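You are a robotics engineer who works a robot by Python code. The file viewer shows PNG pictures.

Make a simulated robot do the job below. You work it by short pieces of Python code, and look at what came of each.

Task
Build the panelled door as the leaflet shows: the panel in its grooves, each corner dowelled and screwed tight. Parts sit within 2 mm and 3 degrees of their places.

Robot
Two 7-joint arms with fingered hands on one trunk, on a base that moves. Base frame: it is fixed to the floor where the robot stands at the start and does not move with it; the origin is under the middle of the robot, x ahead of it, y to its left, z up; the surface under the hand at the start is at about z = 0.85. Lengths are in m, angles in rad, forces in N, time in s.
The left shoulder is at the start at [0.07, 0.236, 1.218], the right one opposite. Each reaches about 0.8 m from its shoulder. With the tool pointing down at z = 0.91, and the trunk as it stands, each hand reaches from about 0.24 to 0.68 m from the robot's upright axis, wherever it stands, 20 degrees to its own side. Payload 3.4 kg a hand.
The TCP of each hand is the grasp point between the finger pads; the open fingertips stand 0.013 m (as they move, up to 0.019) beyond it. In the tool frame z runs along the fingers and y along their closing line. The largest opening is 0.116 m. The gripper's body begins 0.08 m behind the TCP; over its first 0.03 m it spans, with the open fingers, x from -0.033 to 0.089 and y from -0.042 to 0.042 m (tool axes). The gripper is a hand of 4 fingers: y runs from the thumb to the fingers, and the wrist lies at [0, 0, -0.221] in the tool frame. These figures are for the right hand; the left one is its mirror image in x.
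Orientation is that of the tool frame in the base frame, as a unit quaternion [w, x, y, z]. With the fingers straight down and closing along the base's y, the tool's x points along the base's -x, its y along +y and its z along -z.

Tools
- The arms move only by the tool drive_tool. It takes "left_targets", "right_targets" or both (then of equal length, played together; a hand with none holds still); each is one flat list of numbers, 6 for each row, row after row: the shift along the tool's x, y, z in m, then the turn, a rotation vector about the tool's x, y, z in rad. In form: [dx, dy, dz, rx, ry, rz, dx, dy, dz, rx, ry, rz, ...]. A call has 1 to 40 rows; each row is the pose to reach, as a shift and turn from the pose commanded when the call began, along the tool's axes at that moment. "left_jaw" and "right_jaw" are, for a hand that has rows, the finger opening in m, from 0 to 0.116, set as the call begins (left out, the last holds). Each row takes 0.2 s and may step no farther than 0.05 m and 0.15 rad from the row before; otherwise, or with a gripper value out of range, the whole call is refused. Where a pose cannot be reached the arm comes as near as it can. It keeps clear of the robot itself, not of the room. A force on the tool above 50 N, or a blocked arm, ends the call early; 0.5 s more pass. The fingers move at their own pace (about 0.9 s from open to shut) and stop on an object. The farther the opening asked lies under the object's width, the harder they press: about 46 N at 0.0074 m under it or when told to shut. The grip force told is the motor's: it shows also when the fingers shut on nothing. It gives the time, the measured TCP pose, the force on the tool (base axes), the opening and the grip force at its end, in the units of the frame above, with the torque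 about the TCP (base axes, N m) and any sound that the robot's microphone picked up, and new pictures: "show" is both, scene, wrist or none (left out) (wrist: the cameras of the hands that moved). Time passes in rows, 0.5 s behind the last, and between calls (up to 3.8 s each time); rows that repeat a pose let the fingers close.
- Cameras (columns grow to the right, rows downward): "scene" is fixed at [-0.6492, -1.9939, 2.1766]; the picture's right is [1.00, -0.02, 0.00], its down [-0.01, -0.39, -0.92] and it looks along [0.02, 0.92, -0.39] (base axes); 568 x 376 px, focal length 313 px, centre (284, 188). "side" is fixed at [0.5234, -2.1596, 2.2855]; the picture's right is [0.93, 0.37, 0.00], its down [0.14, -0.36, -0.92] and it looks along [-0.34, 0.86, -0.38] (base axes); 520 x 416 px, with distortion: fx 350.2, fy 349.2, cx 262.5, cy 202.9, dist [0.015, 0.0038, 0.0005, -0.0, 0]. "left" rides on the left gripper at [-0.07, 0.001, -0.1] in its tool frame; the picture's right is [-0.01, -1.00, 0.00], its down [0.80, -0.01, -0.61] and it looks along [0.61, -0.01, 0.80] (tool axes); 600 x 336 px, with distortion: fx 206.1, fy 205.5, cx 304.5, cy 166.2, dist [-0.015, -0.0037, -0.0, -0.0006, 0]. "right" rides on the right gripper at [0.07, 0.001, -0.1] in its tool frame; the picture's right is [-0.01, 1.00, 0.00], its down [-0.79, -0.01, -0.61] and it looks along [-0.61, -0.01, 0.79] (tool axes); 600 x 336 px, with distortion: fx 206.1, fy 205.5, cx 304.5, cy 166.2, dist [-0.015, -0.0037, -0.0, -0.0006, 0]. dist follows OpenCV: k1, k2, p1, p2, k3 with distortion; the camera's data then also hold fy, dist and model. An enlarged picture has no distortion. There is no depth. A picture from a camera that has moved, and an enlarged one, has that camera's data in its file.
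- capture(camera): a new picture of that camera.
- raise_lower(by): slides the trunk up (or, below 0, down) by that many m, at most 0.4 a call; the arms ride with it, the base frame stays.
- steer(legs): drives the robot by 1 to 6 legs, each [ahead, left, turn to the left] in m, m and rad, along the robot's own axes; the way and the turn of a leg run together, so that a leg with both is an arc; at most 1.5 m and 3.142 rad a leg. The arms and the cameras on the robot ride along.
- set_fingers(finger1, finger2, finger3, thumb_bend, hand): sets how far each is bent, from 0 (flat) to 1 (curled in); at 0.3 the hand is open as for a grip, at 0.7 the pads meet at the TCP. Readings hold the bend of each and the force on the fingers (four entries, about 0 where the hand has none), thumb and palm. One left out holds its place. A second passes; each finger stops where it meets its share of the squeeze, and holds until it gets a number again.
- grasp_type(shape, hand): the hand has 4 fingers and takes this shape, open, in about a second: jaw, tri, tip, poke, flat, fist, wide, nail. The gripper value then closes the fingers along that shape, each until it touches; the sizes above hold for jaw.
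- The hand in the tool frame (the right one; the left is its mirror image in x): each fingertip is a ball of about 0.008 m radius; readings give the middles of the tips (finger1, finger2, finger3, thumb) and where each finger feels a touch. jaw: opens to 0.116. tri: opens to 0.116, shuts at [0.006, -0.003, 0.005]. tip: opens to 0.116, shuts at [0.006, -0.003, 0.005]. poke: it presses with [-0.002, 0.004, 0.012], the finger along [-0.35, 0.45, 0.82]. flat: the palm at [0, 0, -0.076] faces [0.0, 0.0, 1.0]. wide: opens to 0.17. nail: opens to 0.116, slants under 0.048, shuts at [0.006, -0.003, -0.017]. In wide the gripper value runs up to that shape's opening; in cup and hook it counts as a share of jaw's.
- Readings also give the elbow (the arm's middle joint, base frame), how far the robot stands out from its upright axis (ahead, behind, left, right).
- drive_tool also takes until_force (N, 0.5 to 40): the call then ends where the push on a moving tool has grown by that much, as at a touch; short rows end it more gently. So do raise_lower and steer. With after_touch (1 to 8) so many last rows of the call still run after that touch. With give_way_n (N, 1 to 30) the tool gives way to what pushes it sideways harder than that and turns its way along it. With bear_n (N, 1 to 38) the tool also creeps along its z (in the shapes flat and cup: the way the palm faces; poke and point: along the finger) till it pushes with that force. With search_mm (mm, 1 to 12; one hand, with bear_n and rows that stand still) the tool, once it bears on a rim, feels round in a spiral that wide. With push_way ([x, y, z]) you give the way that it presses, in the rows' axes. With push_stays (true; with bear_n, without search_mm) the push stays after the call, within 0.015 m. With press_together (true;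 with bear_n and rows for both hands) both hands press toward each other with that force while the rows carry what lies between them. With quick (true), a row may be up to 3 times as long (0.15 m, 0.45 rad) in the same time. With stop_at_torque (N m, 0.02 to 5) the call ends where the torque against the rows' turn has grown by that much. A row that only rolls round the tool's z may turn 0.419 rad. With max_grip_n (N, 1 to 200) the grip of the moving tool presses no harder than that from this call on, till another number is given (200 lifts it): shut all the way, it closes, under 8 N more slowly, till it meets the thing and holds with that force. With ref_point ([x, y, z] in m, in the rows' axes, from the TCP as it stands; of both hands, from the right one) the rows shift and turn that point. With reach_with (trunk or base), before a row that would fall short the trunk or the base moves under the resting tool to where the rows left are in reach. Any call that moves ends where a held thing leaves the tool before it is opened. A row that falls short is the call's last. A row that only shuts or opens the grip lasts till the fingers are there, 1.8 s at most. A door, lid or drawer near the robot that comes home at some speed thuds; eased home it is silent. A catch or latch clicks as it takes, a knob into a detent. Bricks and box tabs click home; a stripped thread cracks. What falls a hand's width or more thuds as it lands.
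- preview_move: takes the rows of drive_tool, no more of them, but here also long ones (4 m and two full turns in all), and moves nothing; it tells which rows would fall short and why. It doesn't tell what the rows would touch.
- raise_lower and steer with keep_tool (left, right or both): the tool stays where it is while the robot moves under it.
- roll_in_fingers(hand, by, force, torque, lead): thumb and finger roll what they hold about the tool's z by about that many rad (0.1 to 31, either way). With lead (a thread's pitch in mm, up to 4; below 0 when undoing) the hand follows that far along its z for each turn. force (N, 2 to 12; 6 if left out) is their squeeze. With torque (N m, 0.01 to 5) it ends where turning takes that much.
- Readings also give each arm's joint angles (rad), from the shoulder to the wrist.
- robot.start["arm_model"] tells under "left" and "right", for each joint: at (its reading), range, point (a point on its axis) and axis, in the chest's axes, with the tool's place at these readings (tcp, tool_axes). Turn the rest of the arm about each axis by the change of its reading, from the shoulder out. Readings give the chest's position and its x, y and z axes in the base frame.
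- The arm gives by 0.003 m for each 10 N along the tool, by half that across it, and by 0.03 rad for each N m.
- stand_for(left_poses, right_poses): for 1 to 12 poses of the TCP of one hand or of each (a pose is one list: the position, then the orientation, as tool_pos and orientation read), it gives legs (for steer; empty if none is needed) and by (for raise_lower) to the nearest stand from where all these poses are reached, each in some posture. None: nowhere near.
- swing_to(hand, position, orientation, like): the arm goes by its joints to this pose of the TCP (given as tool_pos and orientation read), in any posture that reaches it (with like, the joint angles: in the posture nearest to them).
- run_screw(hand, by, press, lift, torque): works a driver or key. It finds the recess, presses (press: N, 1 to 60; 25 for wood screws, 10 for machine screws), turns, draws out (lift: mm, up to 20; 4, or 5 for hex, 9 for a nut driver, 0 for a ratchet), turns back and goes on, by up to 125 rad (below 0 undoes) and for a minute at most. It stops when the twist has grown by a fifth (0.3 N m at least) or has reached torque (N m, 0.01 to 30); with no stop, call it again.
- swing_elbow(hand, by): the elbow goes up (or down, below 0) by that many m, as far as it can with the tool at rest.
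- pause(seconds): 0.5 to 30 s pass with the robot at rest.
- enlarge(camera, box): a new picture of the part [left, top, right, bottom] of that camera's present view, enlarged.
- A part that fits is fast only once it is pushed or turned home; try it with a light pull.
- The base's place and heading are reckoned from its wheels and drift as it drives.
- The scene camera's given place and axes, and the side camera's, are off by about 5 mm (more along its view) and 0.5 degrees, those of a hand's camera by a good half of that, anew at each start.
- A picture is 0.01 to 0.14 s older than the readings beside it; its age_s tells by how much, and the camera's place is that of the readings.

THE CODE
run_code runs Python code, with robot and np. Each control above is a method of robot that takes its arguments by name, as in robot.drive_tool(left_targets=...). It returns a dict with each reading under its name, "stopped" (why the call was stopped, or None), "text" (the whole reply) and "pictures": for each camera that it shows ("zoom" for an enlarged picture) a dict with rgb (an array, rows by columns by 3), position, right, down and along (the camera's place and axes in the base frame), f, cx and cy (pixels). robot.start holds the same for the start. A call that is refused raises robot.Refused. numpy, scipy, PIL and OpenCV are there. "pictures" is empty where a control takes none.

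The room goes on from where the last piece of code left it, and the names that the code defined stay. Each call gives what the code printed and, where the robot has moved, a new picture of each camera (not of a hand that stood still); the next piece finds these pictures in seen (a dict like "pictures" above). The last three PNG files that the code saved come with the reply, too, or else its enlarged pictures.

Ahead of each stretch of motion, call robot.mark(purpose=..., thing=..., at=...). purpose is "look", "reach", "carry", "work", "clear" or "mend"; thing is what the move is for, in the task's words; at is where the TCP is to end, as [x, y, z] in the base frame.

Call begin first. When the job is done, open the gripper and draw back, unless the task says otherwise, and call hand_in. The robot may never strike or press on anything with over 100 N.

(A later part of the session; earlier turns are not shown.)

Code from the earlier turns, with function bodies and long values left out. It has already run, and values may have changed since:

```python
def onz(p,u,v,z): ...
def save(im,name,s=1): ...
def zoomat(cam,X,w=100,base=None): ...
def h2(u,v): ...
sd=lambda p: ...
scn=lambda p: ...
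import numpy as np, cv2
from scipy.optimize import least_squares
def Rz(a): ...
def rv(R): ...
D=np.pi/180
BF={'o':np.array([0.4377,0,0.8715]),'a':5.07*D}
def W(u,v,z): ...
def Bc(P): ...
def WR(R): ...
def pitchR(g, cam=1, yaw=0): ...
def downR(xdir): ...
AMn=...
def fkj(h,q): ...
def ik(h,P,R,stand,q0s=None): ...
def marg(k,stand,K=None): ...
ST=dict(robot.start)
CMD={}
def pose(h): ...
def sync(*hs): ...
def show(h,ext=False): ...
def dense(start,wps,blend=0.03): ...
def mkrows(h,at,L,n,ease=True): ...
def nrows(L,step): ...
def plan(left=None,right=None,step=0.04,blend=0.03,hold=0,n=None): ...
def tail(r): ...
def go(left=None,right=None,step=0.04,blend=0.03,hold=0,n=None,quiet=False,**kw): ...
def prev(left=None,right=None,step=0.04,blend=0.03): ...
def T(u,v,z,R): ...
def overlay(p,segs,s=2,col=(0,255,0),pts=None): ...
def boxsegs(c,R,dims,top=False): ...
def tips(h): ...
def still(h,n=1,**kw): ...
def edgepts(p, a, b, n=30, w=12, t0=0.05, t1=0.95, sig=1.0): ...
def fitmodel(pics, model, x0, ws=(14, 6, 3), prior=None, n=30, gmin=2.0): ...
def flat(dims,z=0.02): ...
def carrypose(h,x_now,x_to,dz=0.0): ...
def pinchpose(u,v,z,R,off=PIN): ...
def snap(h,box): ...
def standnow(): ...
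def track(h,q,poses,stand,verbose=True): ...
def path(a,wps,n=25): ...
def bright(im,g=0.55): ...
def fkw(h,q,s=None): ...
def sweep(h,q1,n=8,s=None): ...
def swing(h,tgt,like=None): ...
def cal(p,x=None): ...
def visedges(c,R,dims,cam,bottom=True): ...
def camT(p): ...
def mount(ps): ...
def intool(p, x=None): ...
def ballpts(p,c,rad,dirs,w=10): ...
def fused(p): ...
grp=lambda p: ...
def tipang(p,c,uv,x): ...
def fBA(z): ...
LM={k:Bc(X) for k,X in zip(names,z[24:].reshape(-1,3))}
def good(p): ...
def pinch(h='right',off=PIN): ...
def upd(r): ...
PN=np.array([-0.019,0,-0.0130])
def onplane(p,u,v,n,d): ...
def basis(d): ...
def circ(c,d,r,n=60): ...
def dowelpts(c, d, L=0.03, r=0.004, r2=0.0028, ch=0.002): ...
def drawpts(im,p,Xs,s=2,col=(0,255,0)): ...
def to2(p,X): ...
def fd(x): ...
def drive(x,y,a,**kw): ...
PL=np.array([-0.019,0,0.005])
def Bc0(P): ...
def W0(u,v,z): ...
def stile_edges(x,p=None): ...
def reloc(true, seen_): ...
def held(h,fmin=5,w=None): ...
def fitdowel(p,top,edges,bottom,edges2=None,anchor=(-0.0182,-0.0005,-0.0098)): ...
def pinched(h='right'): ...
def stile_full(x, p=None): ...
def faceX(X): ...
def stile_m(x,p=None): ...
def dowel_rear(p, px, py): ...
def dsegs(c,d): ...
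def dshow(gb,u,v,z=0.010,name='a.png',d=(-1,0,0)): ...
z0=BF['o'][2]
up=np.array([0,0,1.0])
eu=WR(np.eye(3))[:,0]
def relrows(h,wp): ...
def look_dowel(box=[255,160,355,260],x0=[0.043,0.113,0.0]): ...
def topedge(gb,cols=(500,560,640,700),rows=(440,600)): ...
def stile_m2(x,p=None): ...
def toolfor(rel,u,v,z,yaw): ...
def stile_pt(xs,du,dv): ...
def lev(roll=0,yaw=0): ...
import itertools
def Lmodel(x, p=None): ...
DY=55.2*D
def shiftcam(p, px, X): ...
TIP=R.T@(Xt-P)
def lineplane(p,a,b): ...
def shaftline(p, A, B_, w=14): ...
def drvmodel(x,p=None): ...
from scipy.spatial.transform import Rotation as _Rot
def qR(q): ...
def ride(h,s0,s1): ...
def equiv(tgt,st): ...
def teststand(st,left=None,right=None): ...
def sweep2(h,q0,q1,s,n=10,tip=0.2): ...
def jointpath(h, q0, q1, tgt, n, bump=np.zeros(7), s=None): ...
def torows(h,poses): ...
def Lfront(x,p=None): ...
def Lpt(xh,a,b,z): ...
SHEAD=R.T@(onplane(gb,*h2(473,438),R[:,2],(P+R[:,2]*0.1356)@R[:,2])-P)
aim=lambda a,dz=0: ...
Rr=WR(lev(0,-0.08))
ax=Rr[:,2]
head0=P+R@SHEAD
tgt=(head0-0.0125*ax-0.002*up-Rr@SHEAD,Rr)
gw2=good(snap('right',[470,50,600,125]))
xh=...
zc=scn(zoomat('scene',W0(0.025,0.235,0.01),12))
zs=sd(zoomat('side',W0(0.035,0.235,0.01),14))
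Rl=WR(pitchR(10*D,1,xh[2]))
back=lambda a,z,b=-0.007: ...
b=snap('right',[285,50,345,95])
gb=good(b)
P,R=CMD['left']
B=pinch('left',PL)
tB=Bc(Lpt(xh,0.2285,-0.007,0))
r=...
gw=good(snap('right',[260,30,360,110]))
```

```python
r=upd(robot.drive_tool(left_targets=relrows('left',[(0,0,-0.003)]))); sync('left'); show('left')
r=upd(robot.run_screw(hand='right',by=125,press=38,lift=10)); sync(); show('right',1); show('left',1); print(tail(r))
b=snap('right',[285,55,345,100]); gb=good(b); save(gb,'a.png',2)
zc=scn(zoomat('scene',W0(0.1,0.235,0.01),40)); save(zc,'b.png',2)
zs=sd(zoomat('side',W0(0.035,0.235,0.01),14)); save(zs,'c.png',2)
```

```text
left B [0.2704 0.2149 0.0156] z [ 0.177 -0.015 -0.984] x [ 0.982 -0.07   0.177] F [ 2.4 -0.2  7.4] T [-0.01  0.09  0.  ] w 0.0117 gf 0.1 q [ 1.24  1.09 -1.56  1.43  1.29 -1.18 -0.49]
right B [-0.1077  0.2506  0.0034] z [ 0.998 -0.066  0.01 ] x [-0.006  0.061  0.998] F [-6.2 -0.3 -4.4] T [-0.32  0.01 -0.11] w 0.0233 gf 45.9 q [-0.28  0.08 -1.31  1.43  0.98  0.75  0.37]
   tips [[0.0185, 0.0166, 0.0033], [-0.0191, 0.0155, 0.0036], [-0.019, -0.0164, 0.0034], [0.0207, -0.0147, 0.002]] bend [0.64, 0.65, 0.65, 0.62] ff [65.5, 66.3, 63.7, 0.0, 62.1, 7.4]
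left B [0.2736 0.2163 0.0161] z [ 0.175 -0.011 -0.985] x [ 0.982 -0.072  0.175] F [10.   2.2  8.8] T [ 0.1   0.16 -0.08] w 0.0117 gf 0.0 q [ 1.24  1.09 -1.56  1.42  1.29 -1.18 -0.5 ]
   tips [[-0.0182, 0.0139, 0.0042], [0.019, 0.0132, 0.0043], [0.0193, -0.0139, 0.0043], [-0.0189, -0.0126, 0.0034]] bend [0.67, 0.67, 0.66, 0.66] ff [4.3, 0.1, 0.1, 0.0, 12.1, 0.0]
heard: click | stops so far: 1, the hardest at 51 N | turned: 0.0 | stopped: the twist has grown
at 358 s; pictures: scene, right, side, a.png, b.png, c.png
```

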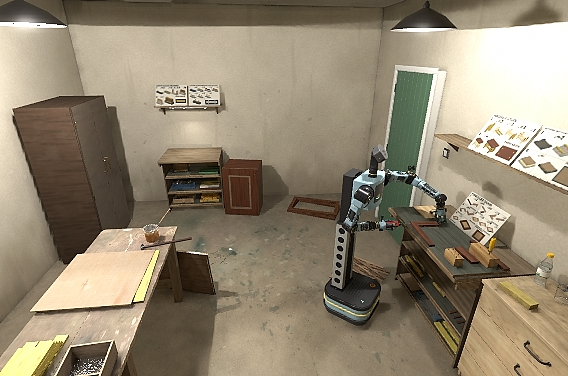

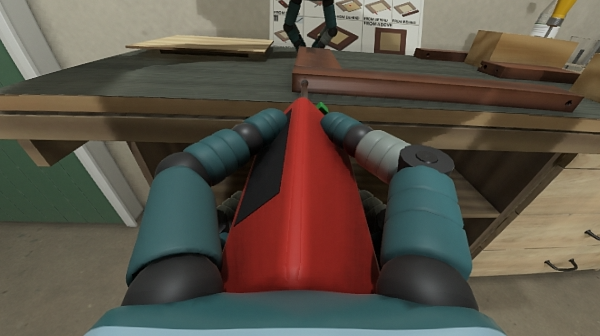

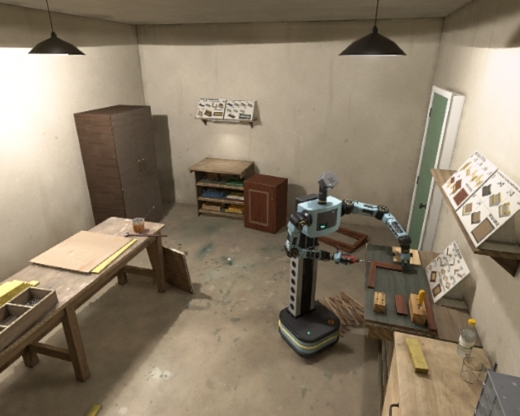

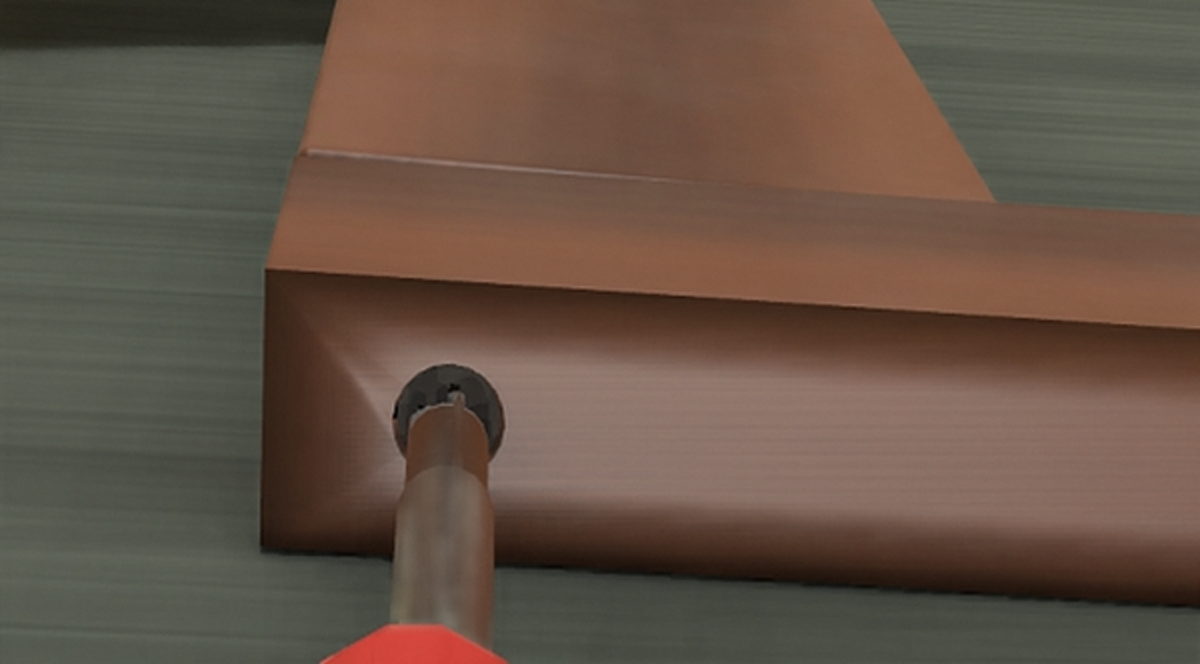

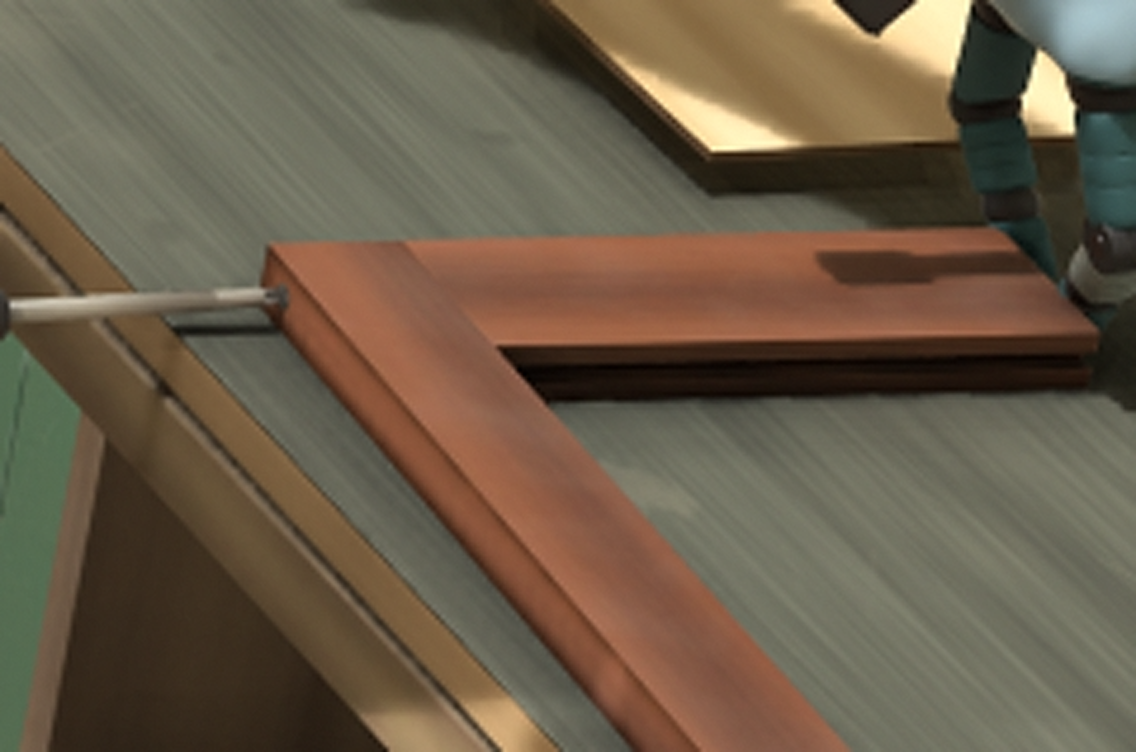

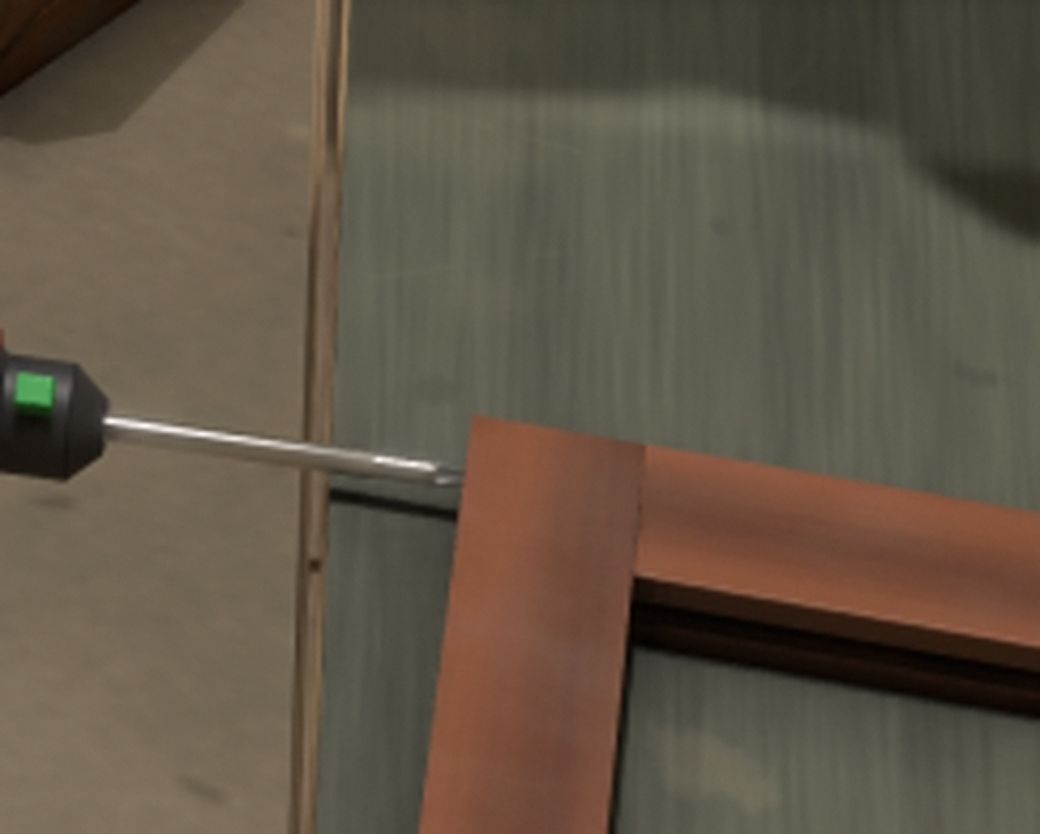

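```python
sA=[np.array([0.6,1.2,-0.6,1.3,1.2,-1.5,0.8]),np.array([0.45,0.3,-0.8,1.8,0.5,-1.8,2.6]),np.array([0.5,2.0,-1.2,2.2,1.8,-0.8,0.9])]
sLv=[np.array([-0.18,0.5,-0.7,1.85,1.69,0.94,0.23]),np.array([-0.3,0.4,-1.4,1.8,1.0,0.8,0.3])]
sLb=[np.array([1.02,0.28,-1.92,2.23,0.08,-1.69,0.16]),np.array([0.2,0.6,-1.2,2.0,0.5,-0.8,0.0])]
def scan(st,items):
    out=[]
    for nm,h,tg,seeds in items:
        a=ik(h,*tg,st,seeds)[0]; out.append((nm,a[0],a[1],a[2]))
    return out
items=[('drv','right',T(0.296,-0.208,0.144,downR(DY)),sA),('drvup','right',T(0.296,-0.208,0.24,downR(DY)),sA),
('dow','right',pinchpose(0.0985,-0.2055,0.067,pitchR(90*D,1,-18*D),PN),sLv),('feed','right',T(0.10,-0.04,-0.008,downR(0)),sA),
('railA','right',T(0.205,-0.17,0.0155,downR(-90*D)),sA),('railA2','right',T(0.205,-0.17,0.0155,downR(90*D)),sA),('push','right',T(0.28,-0.055,0.0155,downR(0)),sA),('scr','right',T(0.095,-0.235,0.28,downR(DY)),sA),
('stop','left',pinchpose(0.0,-0.035,0.012,pitchR(45*D,1),PL),sLb)]
for x,y,hd in itertools.product([0.10,0.13],[-0.08,0.0],[5,20]):
    st=(x,y,hd*D,1.34); o=scan(st,items); print(st[:2],hd,' '.join(f"{n}:{m if ok else 'X'}/{q[3]:.1f}" for n,ok,m,q in o))
```

```text
(0.1, -0.08) 5 drv:X/0.2 drvup:0.22/0.2 dow:0.67/1.6 feed:0.4/1.1 railA:X/0.9 railA2:0.63/0.9 push:X/0.2 scr:0.51/1.9 stop:0.61/1.9
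(0.1, -0.08) 20 drv:0.63/1.0 drvup:0.48/1.1 dow:0.74/1.7 feed:0.42/1.5 railA:0.0/1.3 railA2:0.77/1.3 push:X/0.2 scr:0.33/2.2 stop:0.61/1.8
(0.1, 0.0) 5 drv:0.38/0.4 drvup:0.48/0.6 dow:0.81/1.7 feed:0.46/1.4 railA:0.0/1.0 railA2:0.77/1.0 push:X/0.2 scr:0.46/2.0 stop:0.5/1.7
(0.1, 0.0) 20 drv:0.61/1.1 drvup:0.46/1.2 dow:0.67/1.8 feed:0.46/1.7 railA:0.15/1.4 railA2:0.78/1.4 push:0.7/0.8 scr:0.31/2.2 stop:0.33/1.5
(0.13, -0.08) 5 drv:0.61/0.7 drvup:0.5/0.8 dow:0.69/1.6 feed:0.42/1.3 railA:X/1.1 railA2:0.74/1.1 push:X/0.2 scr:0.47/2.0 stop:0.56/1.9
(0.13, -0.08) 20 drv:0.64/1.3 drvup:0.5/1.3 dow:0.7/1.8 feed:0.37/1.6 railA:0.0/1.5 railA2:0.77/1.5 push:0.55/0.7 scr:0.21/2.3 stop:0.6/1.8
(0.13, 0.0) 5 drv:0.62/0.9 drvup:0.5/1.0 dow:0.76/1.8 feed:0.42/1.5 railA:0.0/1.2 railA2:0.77/1.2 push:X/0.2 scr:0.42/2.1 stop:0.45/1.7
(0.13, 0.0) 20 drv:0.64/1.3 drvup:0.44/1.4 dow:0.61/1.9 feed:0.42/1.8 railA:0.12/1.6 railA2:0.8/1.6 push:0.62/1.0 scr:0.19/2.3 stop:0.37/1.6
at 358 s; pictures: none, as the robot has not moved
```

```python
WS=(0.135,-0.02,20*D,1.335)
robot.mark(purpose='clear',thing='first screw',at=list(pose('right')[0]-0.03*eu+0.085*up))
sync(); P,R=CMD['right']; Rr=WR(lev(0,-0.07)); Pl,Rl_=CMD['left']
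r=go(right=[(P-0.03*Rr[:,2],Rr)],left=[(Pl+0.001*eu,Rl_),(Pl+0.008*eu+0.008*up,Rl_)],n=4,blend=0.002)
b=snap('right',[280,45,345,95]); gb=good(b); save(bright(gb,0.8),'a.png',2)
r=upd(robot.raise_lower(by=0.085)); sync(); print(ST['chest position'])
zs=sd(zoomat('side',W0(0.035,0.235,0.01),14)); save(zs,'c.png',2)
s0=standnow(); jR=np.array(ST['right_joint angles']); jL=np.array(ST['left_joint angles'])
WSn=(WS[0],WS[1],WS[2],s0[3])
tgR=equiv(T(0.12,-0.20,0.255,downR(DY)),WSn); q1=ik('right',*tgR,s0,sA)[0]; print(q1[:3]); q1=q1[2]
tgL=equiv(pinchpose(0.0,0.16,0.10,pitchR(45*D,1),PL),WSn); print(ik('left',*tgL,s0,sLb)[0][:3],Bc(tgL[0]),Bc(tgR[0]))
N=24
pr=jointpath('right',jR,q1,tgR,N,bump=np.array([0.15,0,0,0.3,0,0,0]))
pl=path(CMD['left'],[(CMD['left'][0]+0.04*up-0.06*eu,CMD['left'][1]),tgL],18); pl=[CMD['left']]*(N-18)+pl
for (P,R),(Pl,Rl_) in list(zip(pr,pl))[1::2]: print(Bc(P).round(3),Bc(P+R[:,2]*0.14).round(3),'L',Bc(Pl).round(3))
rowsR=torows('right',pr); rowsL=torows('left',pl)
r=robot.preview_move(left_targets=rowsL,right_targets=rowsR); print(r['text'][:600])
```

```text
left B [0.2782 0.2164 0.0197] z [ 0.175 -0.013 -0.985] x [ 0.982 -0.07   0.175] F [-0.5  0.3 -0.5] T [-0.03  0.01 -0.03] w 0.0119 gf 0.0 q [ 1.24  1.08 -1.55  1.4   1.3  -1.19 -0.52]
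   err mm [-3.4  0.1 -4.4] rot [-0.002  0.     0.002]
right B [-0.1361  0.2534  0.0028] z [ 0.998 -0.066  0.006] x [-0.006 -0.007  1.   ] F [-0.4  0.6 -3.6] T [ 0.01 -0.04  0.  ] w 0.0233 gf 46.1 q [-0.32  0.15 -1.34  1.49  0.97  0.79  0.43]
   err mm [ 1.5  0.7 -0.6] rot [ 0.007 -0.006  0.004]
stopped: None | left joints allow a turn about the tool's z of: [2.443, -3.491] | right joints allow a turn about the tool's z of: [2.618, -1.745] | stops so far: 1, the hardest at 51 N
[0.0183, 0.2246, 1.3345]
(True, 0.26, array([ 1.66,  1.46, -1.62,  2.26,  1.61, -1.6 ,  1.65]))
(True, 0.09, array([ 0.55,  0.8 , -1.56,  2.42, -0.21, -1.44, -0.2 ])) [-0.1009  0.083   0.117 ] [-0.3426 -0.2056  0.255 ]
[-0.108  0.237  0.109] [0.032 0.243 0.118] L [0.278 0.216 0.104]
[-0.086  0.219  0.138] [0.05  0.248 0.153] L [0.278 0.216 0.104]
[-0.075  0.203  0.166] [0.054 0.258 0.178] L [0.278 0.216 0.104]
[-0.077  0.184  0.184] [0.039 0.262 0.182] L [0.238 0.215 0.131]
[-0.091  0.155  0.188] [0.011 0.246 0.16 ] L [0.197 0.206 0.142]
[-0.114  0.108  0.183] [-0.026  0.197  0.122] L [0.154 0.189 0.139]
[-0.143  0.044  0.18 ] [-0.069  0.119  0.087] L [0.112 0.171 0.135]
[-0.179 -0.027  0.184] [-0.119  0.024  0.068] L [0.069 0.154 0.131]
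[-0.221 -0.093  0.199] [-0.177 -0.065  0.068] L [0.027 0.136 0.128]
[-0.265 -0.147  0.219] [-0.239 -0.135  0.082] L [-0.016  0.118  0.124]
[-0.308 -0.184  0.239] [-0.297 -0.181  0.099] L [-0.058  0.101  0.121]
[-0.343 -0.206  0.255] [-0.343 -0.206  0.115] L [-0.101  0.083  0.117]
right max step 0.041 0.143
left max step 0.024 0.073
every row is in reach
left fingertips at the last pose, as now bent (base frame): [[0.314, 0.073, 0.971], [0.331, 0.053, 0.999], [0.352, 0.07, 0.999], [0.336, 0.09, 0.971]]
right fingertips at the last pose, as now bent (base frame): [[0.138, -0.254, 1.125], [0.1, -0.254, 1.125], [0.097, -0.223, 1.125], [0.137, -0.222, 1.126]]
at 361 s; pictures: scene, right, left, side, a.png, c.png
```

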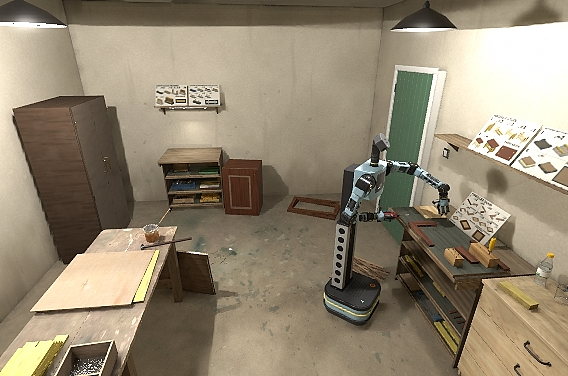

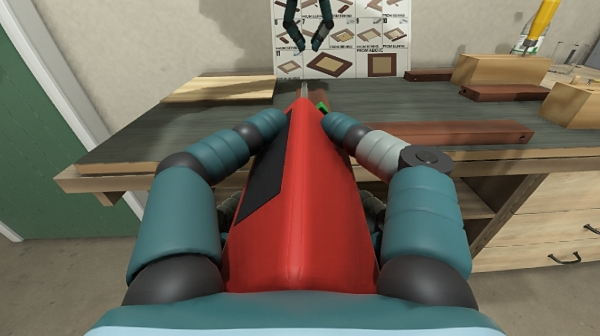

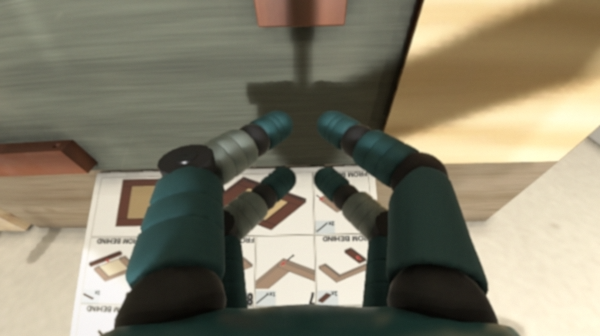

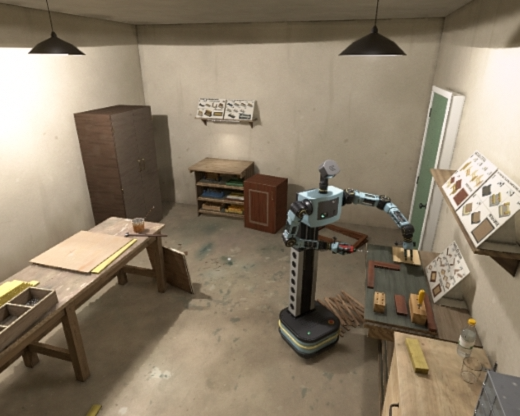

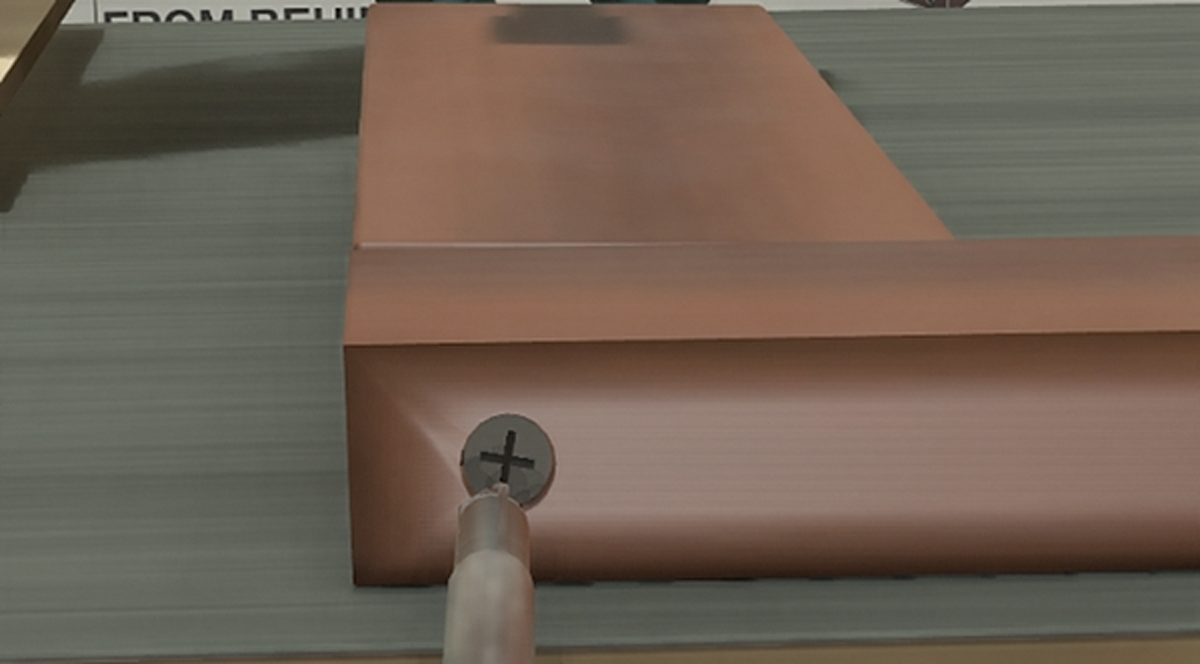

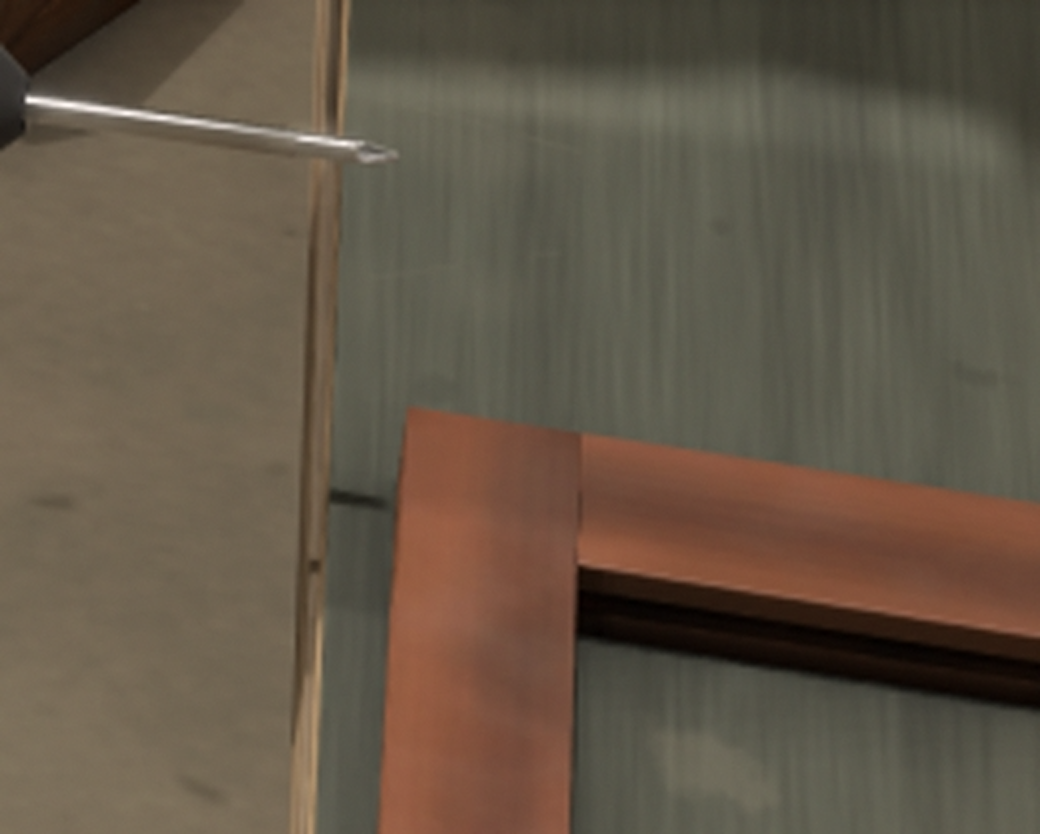

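```python
def ikn(h,tg,s,q0,wq=0.6):
    # IK nearest to q0
    rg=AMn[h]['rg']; C=Rz(s[2]); Pc=C.T@(tg[0]-np.array([s[0],s[1],s[3]]))-np.array([0.0037,0.0014,0]); Rc=C.T@tg[1]; q0=np.array(q0,float)
    def f(q):
        p,T_,J,_=fkj(h,q); return np.concatenate([(p-Pc)*300,rv(T_@Rc.T)*60,(q-q0)*wq])
    r=least_squares(f,np.clip(q0,rg[:,0]+1e-3,rg[:,1]-1e-3),bounds=(rg[:,0],rg[:,1])); print(h,'ik',r.x.round(2),'err',np.linalg.norm(r.fun[:6]).round(2)); return r.x
tgR=equiv(T(0.16,-0.20,0.255,downR(DY)),WSn); q1=ikn('right',tgR,s0,[0.6,1.9,-1.0,2.1,1.7,-1.2,0.8])
tgL=equiv(pinchpose(0.03,0.2,0.10,pitchR(35*D,1),PL),WSn); ikn('left',tgL,s0,sLb[0])
pr=jointpath('right',jR,q1,tgR,N,bump=np.array([0.1,0,0,0.2,0,0,0]))
pl=path(CMD['left'],[(CMD['left'][0]+0.03*up-0.06*eu,CMD['left'][1]),tgL],19); pl=[CMD['left']]*(N-19)+pl
for (P,R),(Pl,Rl_) in list(zip(pr,pl))[1::3]: print(Bc(P).round(3),Bc(P+R[:,2]*0.14).round(3),'L',Bc(Pl).round(3))
rowsR=torows('right',pr); rowsL=torows('left',pl)
r=robot.preview_move(left_targets=rowsL,right_targets=rowsR); print(r['text'][:100])
assert r['text'].startswith('every row is in reach')
robot.mark(purpose='carry',thing='driver back to its holder',at=list(W(0.2962,-0.2083,0.1444)))
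r=upd(robot.drive_tool(left_targets=rowsL,right_targets=rowsR,left_jaw=0.03)); sync(); show('right'); show('left'); print(tail(r))
assert np.linalg.norm(pose('right')[0]-tgR[0])<0.02 and held('right',20)
r=drive(*WS[:3]); show('right'); show('left')
full=snap('right',[0,0,600,336]); gf_=good(full); save(overlay(gf_,[],2,pts=[W(*LM[k]) for k in LM]),'a.png')
```

```text
right ik [ 1.    1.31 -0.91  2.09  1.51 -1.73  1.58] err 0.01
left ik [ 1.18  0.85 -1.89  2.36  0.32 -1.28 -0.03] err 0.01
[-0.113  0.234  0.09 ] [0.026 0.236 0.092] L [0.278 0.216 0.104]
[-0.083  0.191  0.102] [0.054 0.22  0.101] L [0.278 0.216 0.104]
[-0.067  0.14   0.117] [0.06  0.196 0.1  ] L [0.222 0.213 0.129]
[-0.075  0.074  0.129] [0.036 0.145 0.081] L [0.17  0.191 0.131]
[-0.11  -0.01   0.142] [-0.022  0.054  0.054] L [0.12  0.165 0.127]
[-0.168 -0.103  0.166] [-0.107 -0.062  0.047] L [0.069 0.138 0.123]
[-0.239 -0.181  0.204] [-0.207 -0.164  0.068] L [0.018 0.112 0.12 ]
[-0.304 -0.23   0.244] [-0.298 -0.227  0.104] L [-0.033  0.086  0.116]
right max step 0.039 0.123
left max step 0.021 0.064
every row is in reach
left fingertips at the last pose, as now bent (base frame): [[0.364, 0.075, 0.
right B [-0.3216 -0.2398  0.2552] z [-0.006  0.002 -1.   ] x [ 1.    -0.025 -0.006] F [-0.1  0.4 -2.9] T [-0.01 -0.01  0.04] w 0.0232 gf 45.8 q [ 0.82  1.28 -0.7   2.11  1.48 -1.8   1.58]
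left B [-0.05    0.0776  0.1158] z [ 0.313 -0.48  -0.819] x [ 0.448 -0.686  0.573] F [-0.4  0.1 -1.3] T [ 0.01 -0.02  0.02] w 0.03 gf 0.1 q [ 1.09  0.88 -1.8   2.38  0.3  -1.3  -0.09]
left joints allow a turn about the tool's z of: [3.665, -4.538] | right joints allow a turn about the tool's z of: [1.396, -4.538] | stops so far: 1, the hardest at 51 N
held True [60.3 61.7 58.7 61.1] 0.0232
base [0.1396, -0.0182, 0.416] stopped None stops so far: 1, the hardest at 51 N
right B [ 0.176  -0.1677  0.2559] z [-0.001 -0.003 -1.   ] x [ 0.517  0.856 -0.003] F [ 0.7 -0.4 -3.1] T [0.01 0.04 0.02] w 0.023 gf 45.8 q [ 0.82  1.28 -0.7   2.11  1.48 -1.8   1.58]
left B [0.0334 0.2251 0.116 ] z [ 0.575  0.031 -0.818] x [0.816 0.048 0.576] F [-0.  -0.4  0. ] T [-0.01 -0.03  0.01] w 0.03 gf 0.1 q [ 1.09  0.88 -1.8   2.38  0.29 -1.3  -0.09]
at 370 s; pictures: scene, right, left, side, a.png
```

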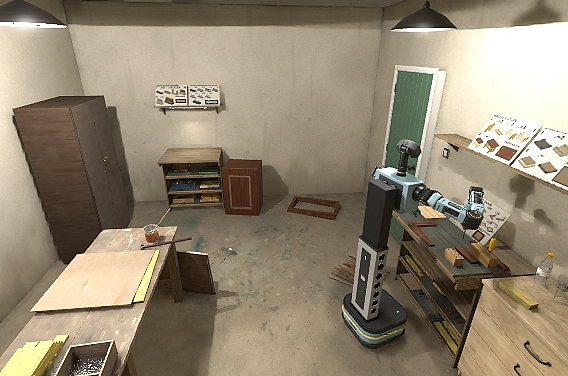

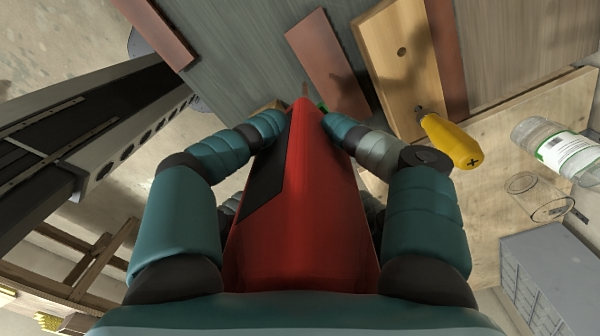

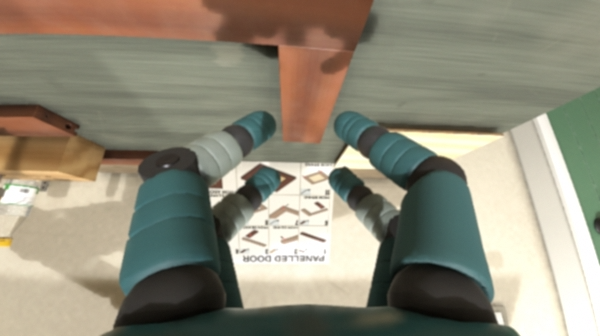

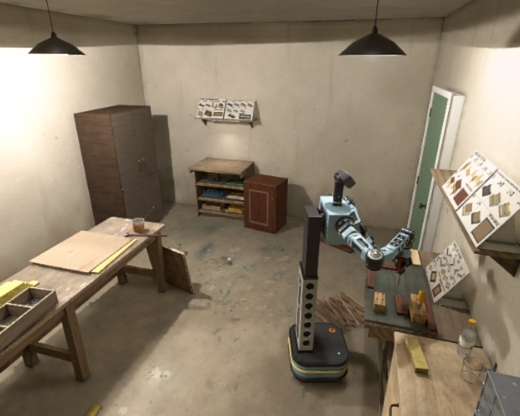

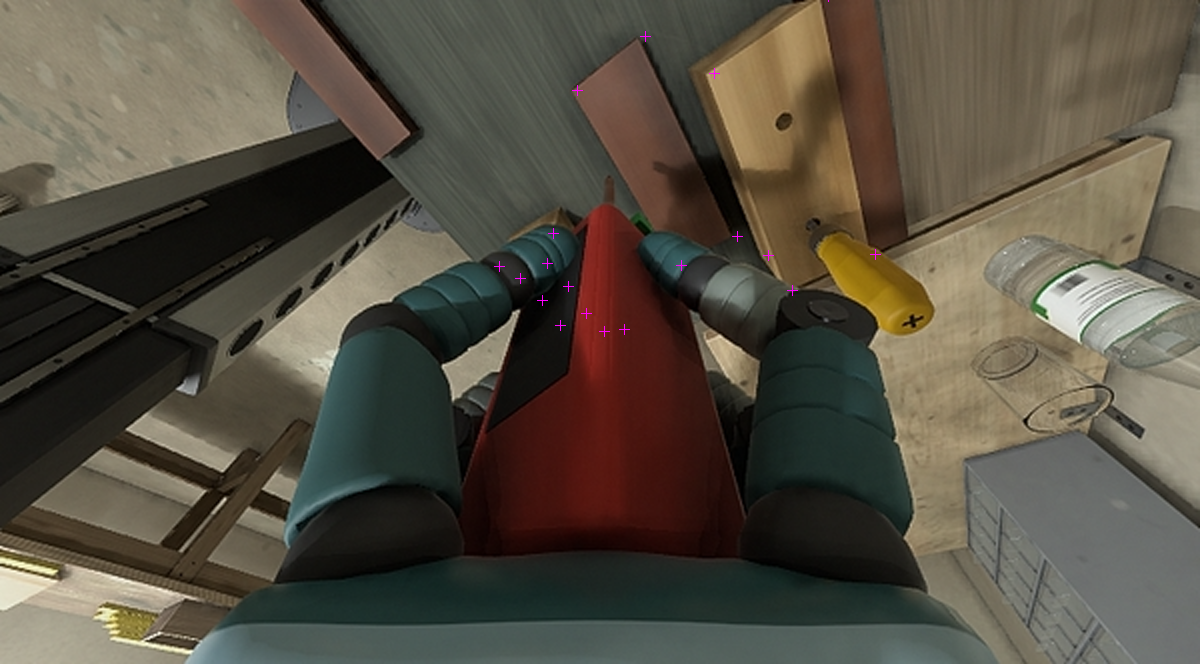

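```python
def xf(x,Q):
    Q=np.array(Q,float); c=np.array([0.2,-0.2,0]); q=Rz(x[2])@(Q-c)+c+[x[0],x[1],0]; return W(q[0],q[1],q[2]+(x[3] if len(x)>3 else 0))
def quad(keys): return [(LM[a],LM[b]) for a,b in zip(keys,keys[1:]+keys[:1])]
def relocmodel(edges): return lambda x,p=None: [(xf(x,a),xf(x,b)) for a,b in edges]
def applyreloc(x):
    o=xf(x[:3],[0,0,0]); BF['o']=np.array([o[0],o[1],BF['o'][2]]); BF['a']+=x[2]; print('BF',BF['o'],np.degrees(BF['a']))
EH=quad(['h_nr','h_nl','h_fl','h_fr']); ERA=quad(['ra_nr','ra_nl','ra_fl','ra_fr'])
gz=good(snap('right',[270,0,470,150]))
x=fitmodel([gf_],relocmodel(EH+ERA),[-0.004,0,0],ws=(6,4,2)); x=fitmodel([gz],relocmodel(EH+ERA),x,ws=(6,3))
applyreloc(x)
save(overlay(gz,relocmodel(EH+ERA)([0,0,0]),2,pts=[W(0.2980,-0.2097,0.070)]),'a.png')
b=snap('right',[285,55,335,100]); save(overlay(intool(b),[],2,pts=[SHEAD,TIP]),'b.png')
```

```text
fit [-0.0045  0.0019  0.0027] n 184 inl 177 med 0.15
fit [-0.0043  0.0016  0.001 ] n 188 inl 172 med 0.22
BF [0.4352 0.0036 0.8715] 5.869940545549028
at 370 s; pictures: a.png, b.png
```

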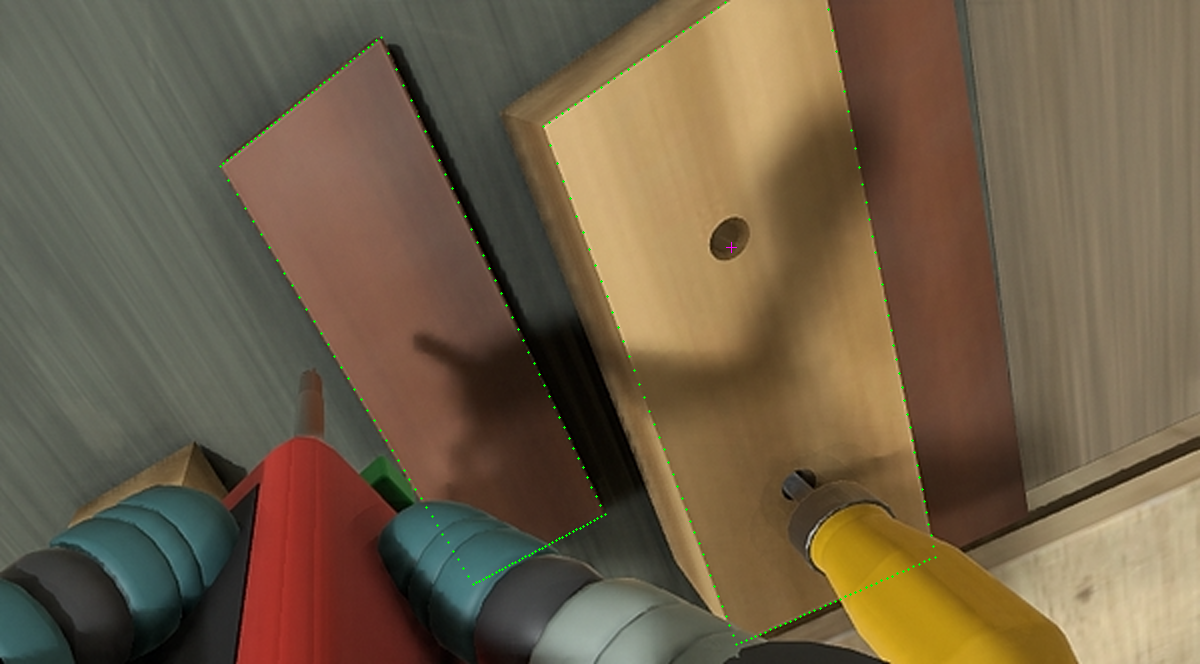

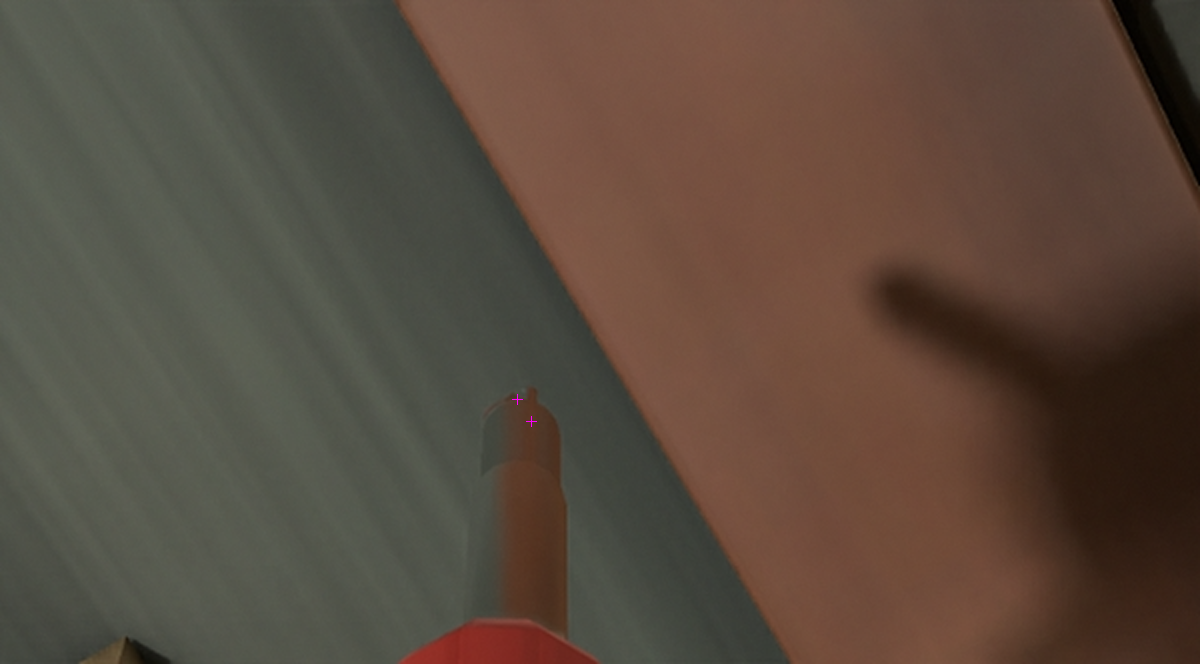

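```python
HOLE=Bc(onz(gz,*h2(729,238),z0+0.070)); print(HOLE)
TIP=np.array([0.0078,0.0011,0.1385]); DAX=np.array([0.035,0.006,1.0]); DAX/=np.linalg.norm(DAX)
def drvpose(u,v,z,Rb,tip=None,ax=None):
    # tool pose that puts the bit's tip at (u,v,z) with the driver's axis along Rb's z
    tip=TIP if tip is None else tip; ax=DAX if ax is None else ax
    C=_Rot.from_rotvec(np.cross(ax,[0,0,1.0])).as_matrix(); R=WR(Rb)@C; return (W(u,v,z)-R@tip,R)
r=go(right=[drvpose(HOLE[0]-0.01,HOLE[1]+0.003,0.105,downR(DY)),drvpose(HOLE[0],HOLE[1],0.080,downR(DY))],step=0.025,blend=0.015)
P,R=pose('right'); b=snap('right',[280,55,340,105]); gb=good(b); tipw=P+R@TIP; print('tip',Bc(tipw))
save(overlay(gb,[],2,pts=[tipw,W(*HOLE),W(*Bc(tipw)[:2],0.070)]),'a.png')
zs=sd(zoomat('side',W0(0.298,-0.21,0.08),20)); save(zs,'b.png',2)
zc=scn(zoomat('scene',W0(0.298,-0.21,0.08),24)); save(zc,'c.png',2)
```

```text
[ 0.2983 -0.2071  0.07  ]
right B [ 0.2961 -0.2102  0.2181] z [-0.022 -0.023 -0.999] x [ 0.57   0.821 -0.032] F [-0.6  0.6 -3. ] T [ 0.04  0.01 -0.01] w 0.023 gf 46.4 q [ 0.94  1.04 -0.78  1.54  1.25 -1.81  1.26]
   err mm [-0.2 -0.9 -0.6] rot [ 0.002 -0.003  0.   ]
stopped: None | right joints allow a turn about the tool's z of: [1.745, -4.189] | stops so far: 1, the hardest at 51 N
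tip [ 0.2984 -0.2077  0.0794]
at 373 s; pictures: scene, right, side, a.png, b.png, c.png
```

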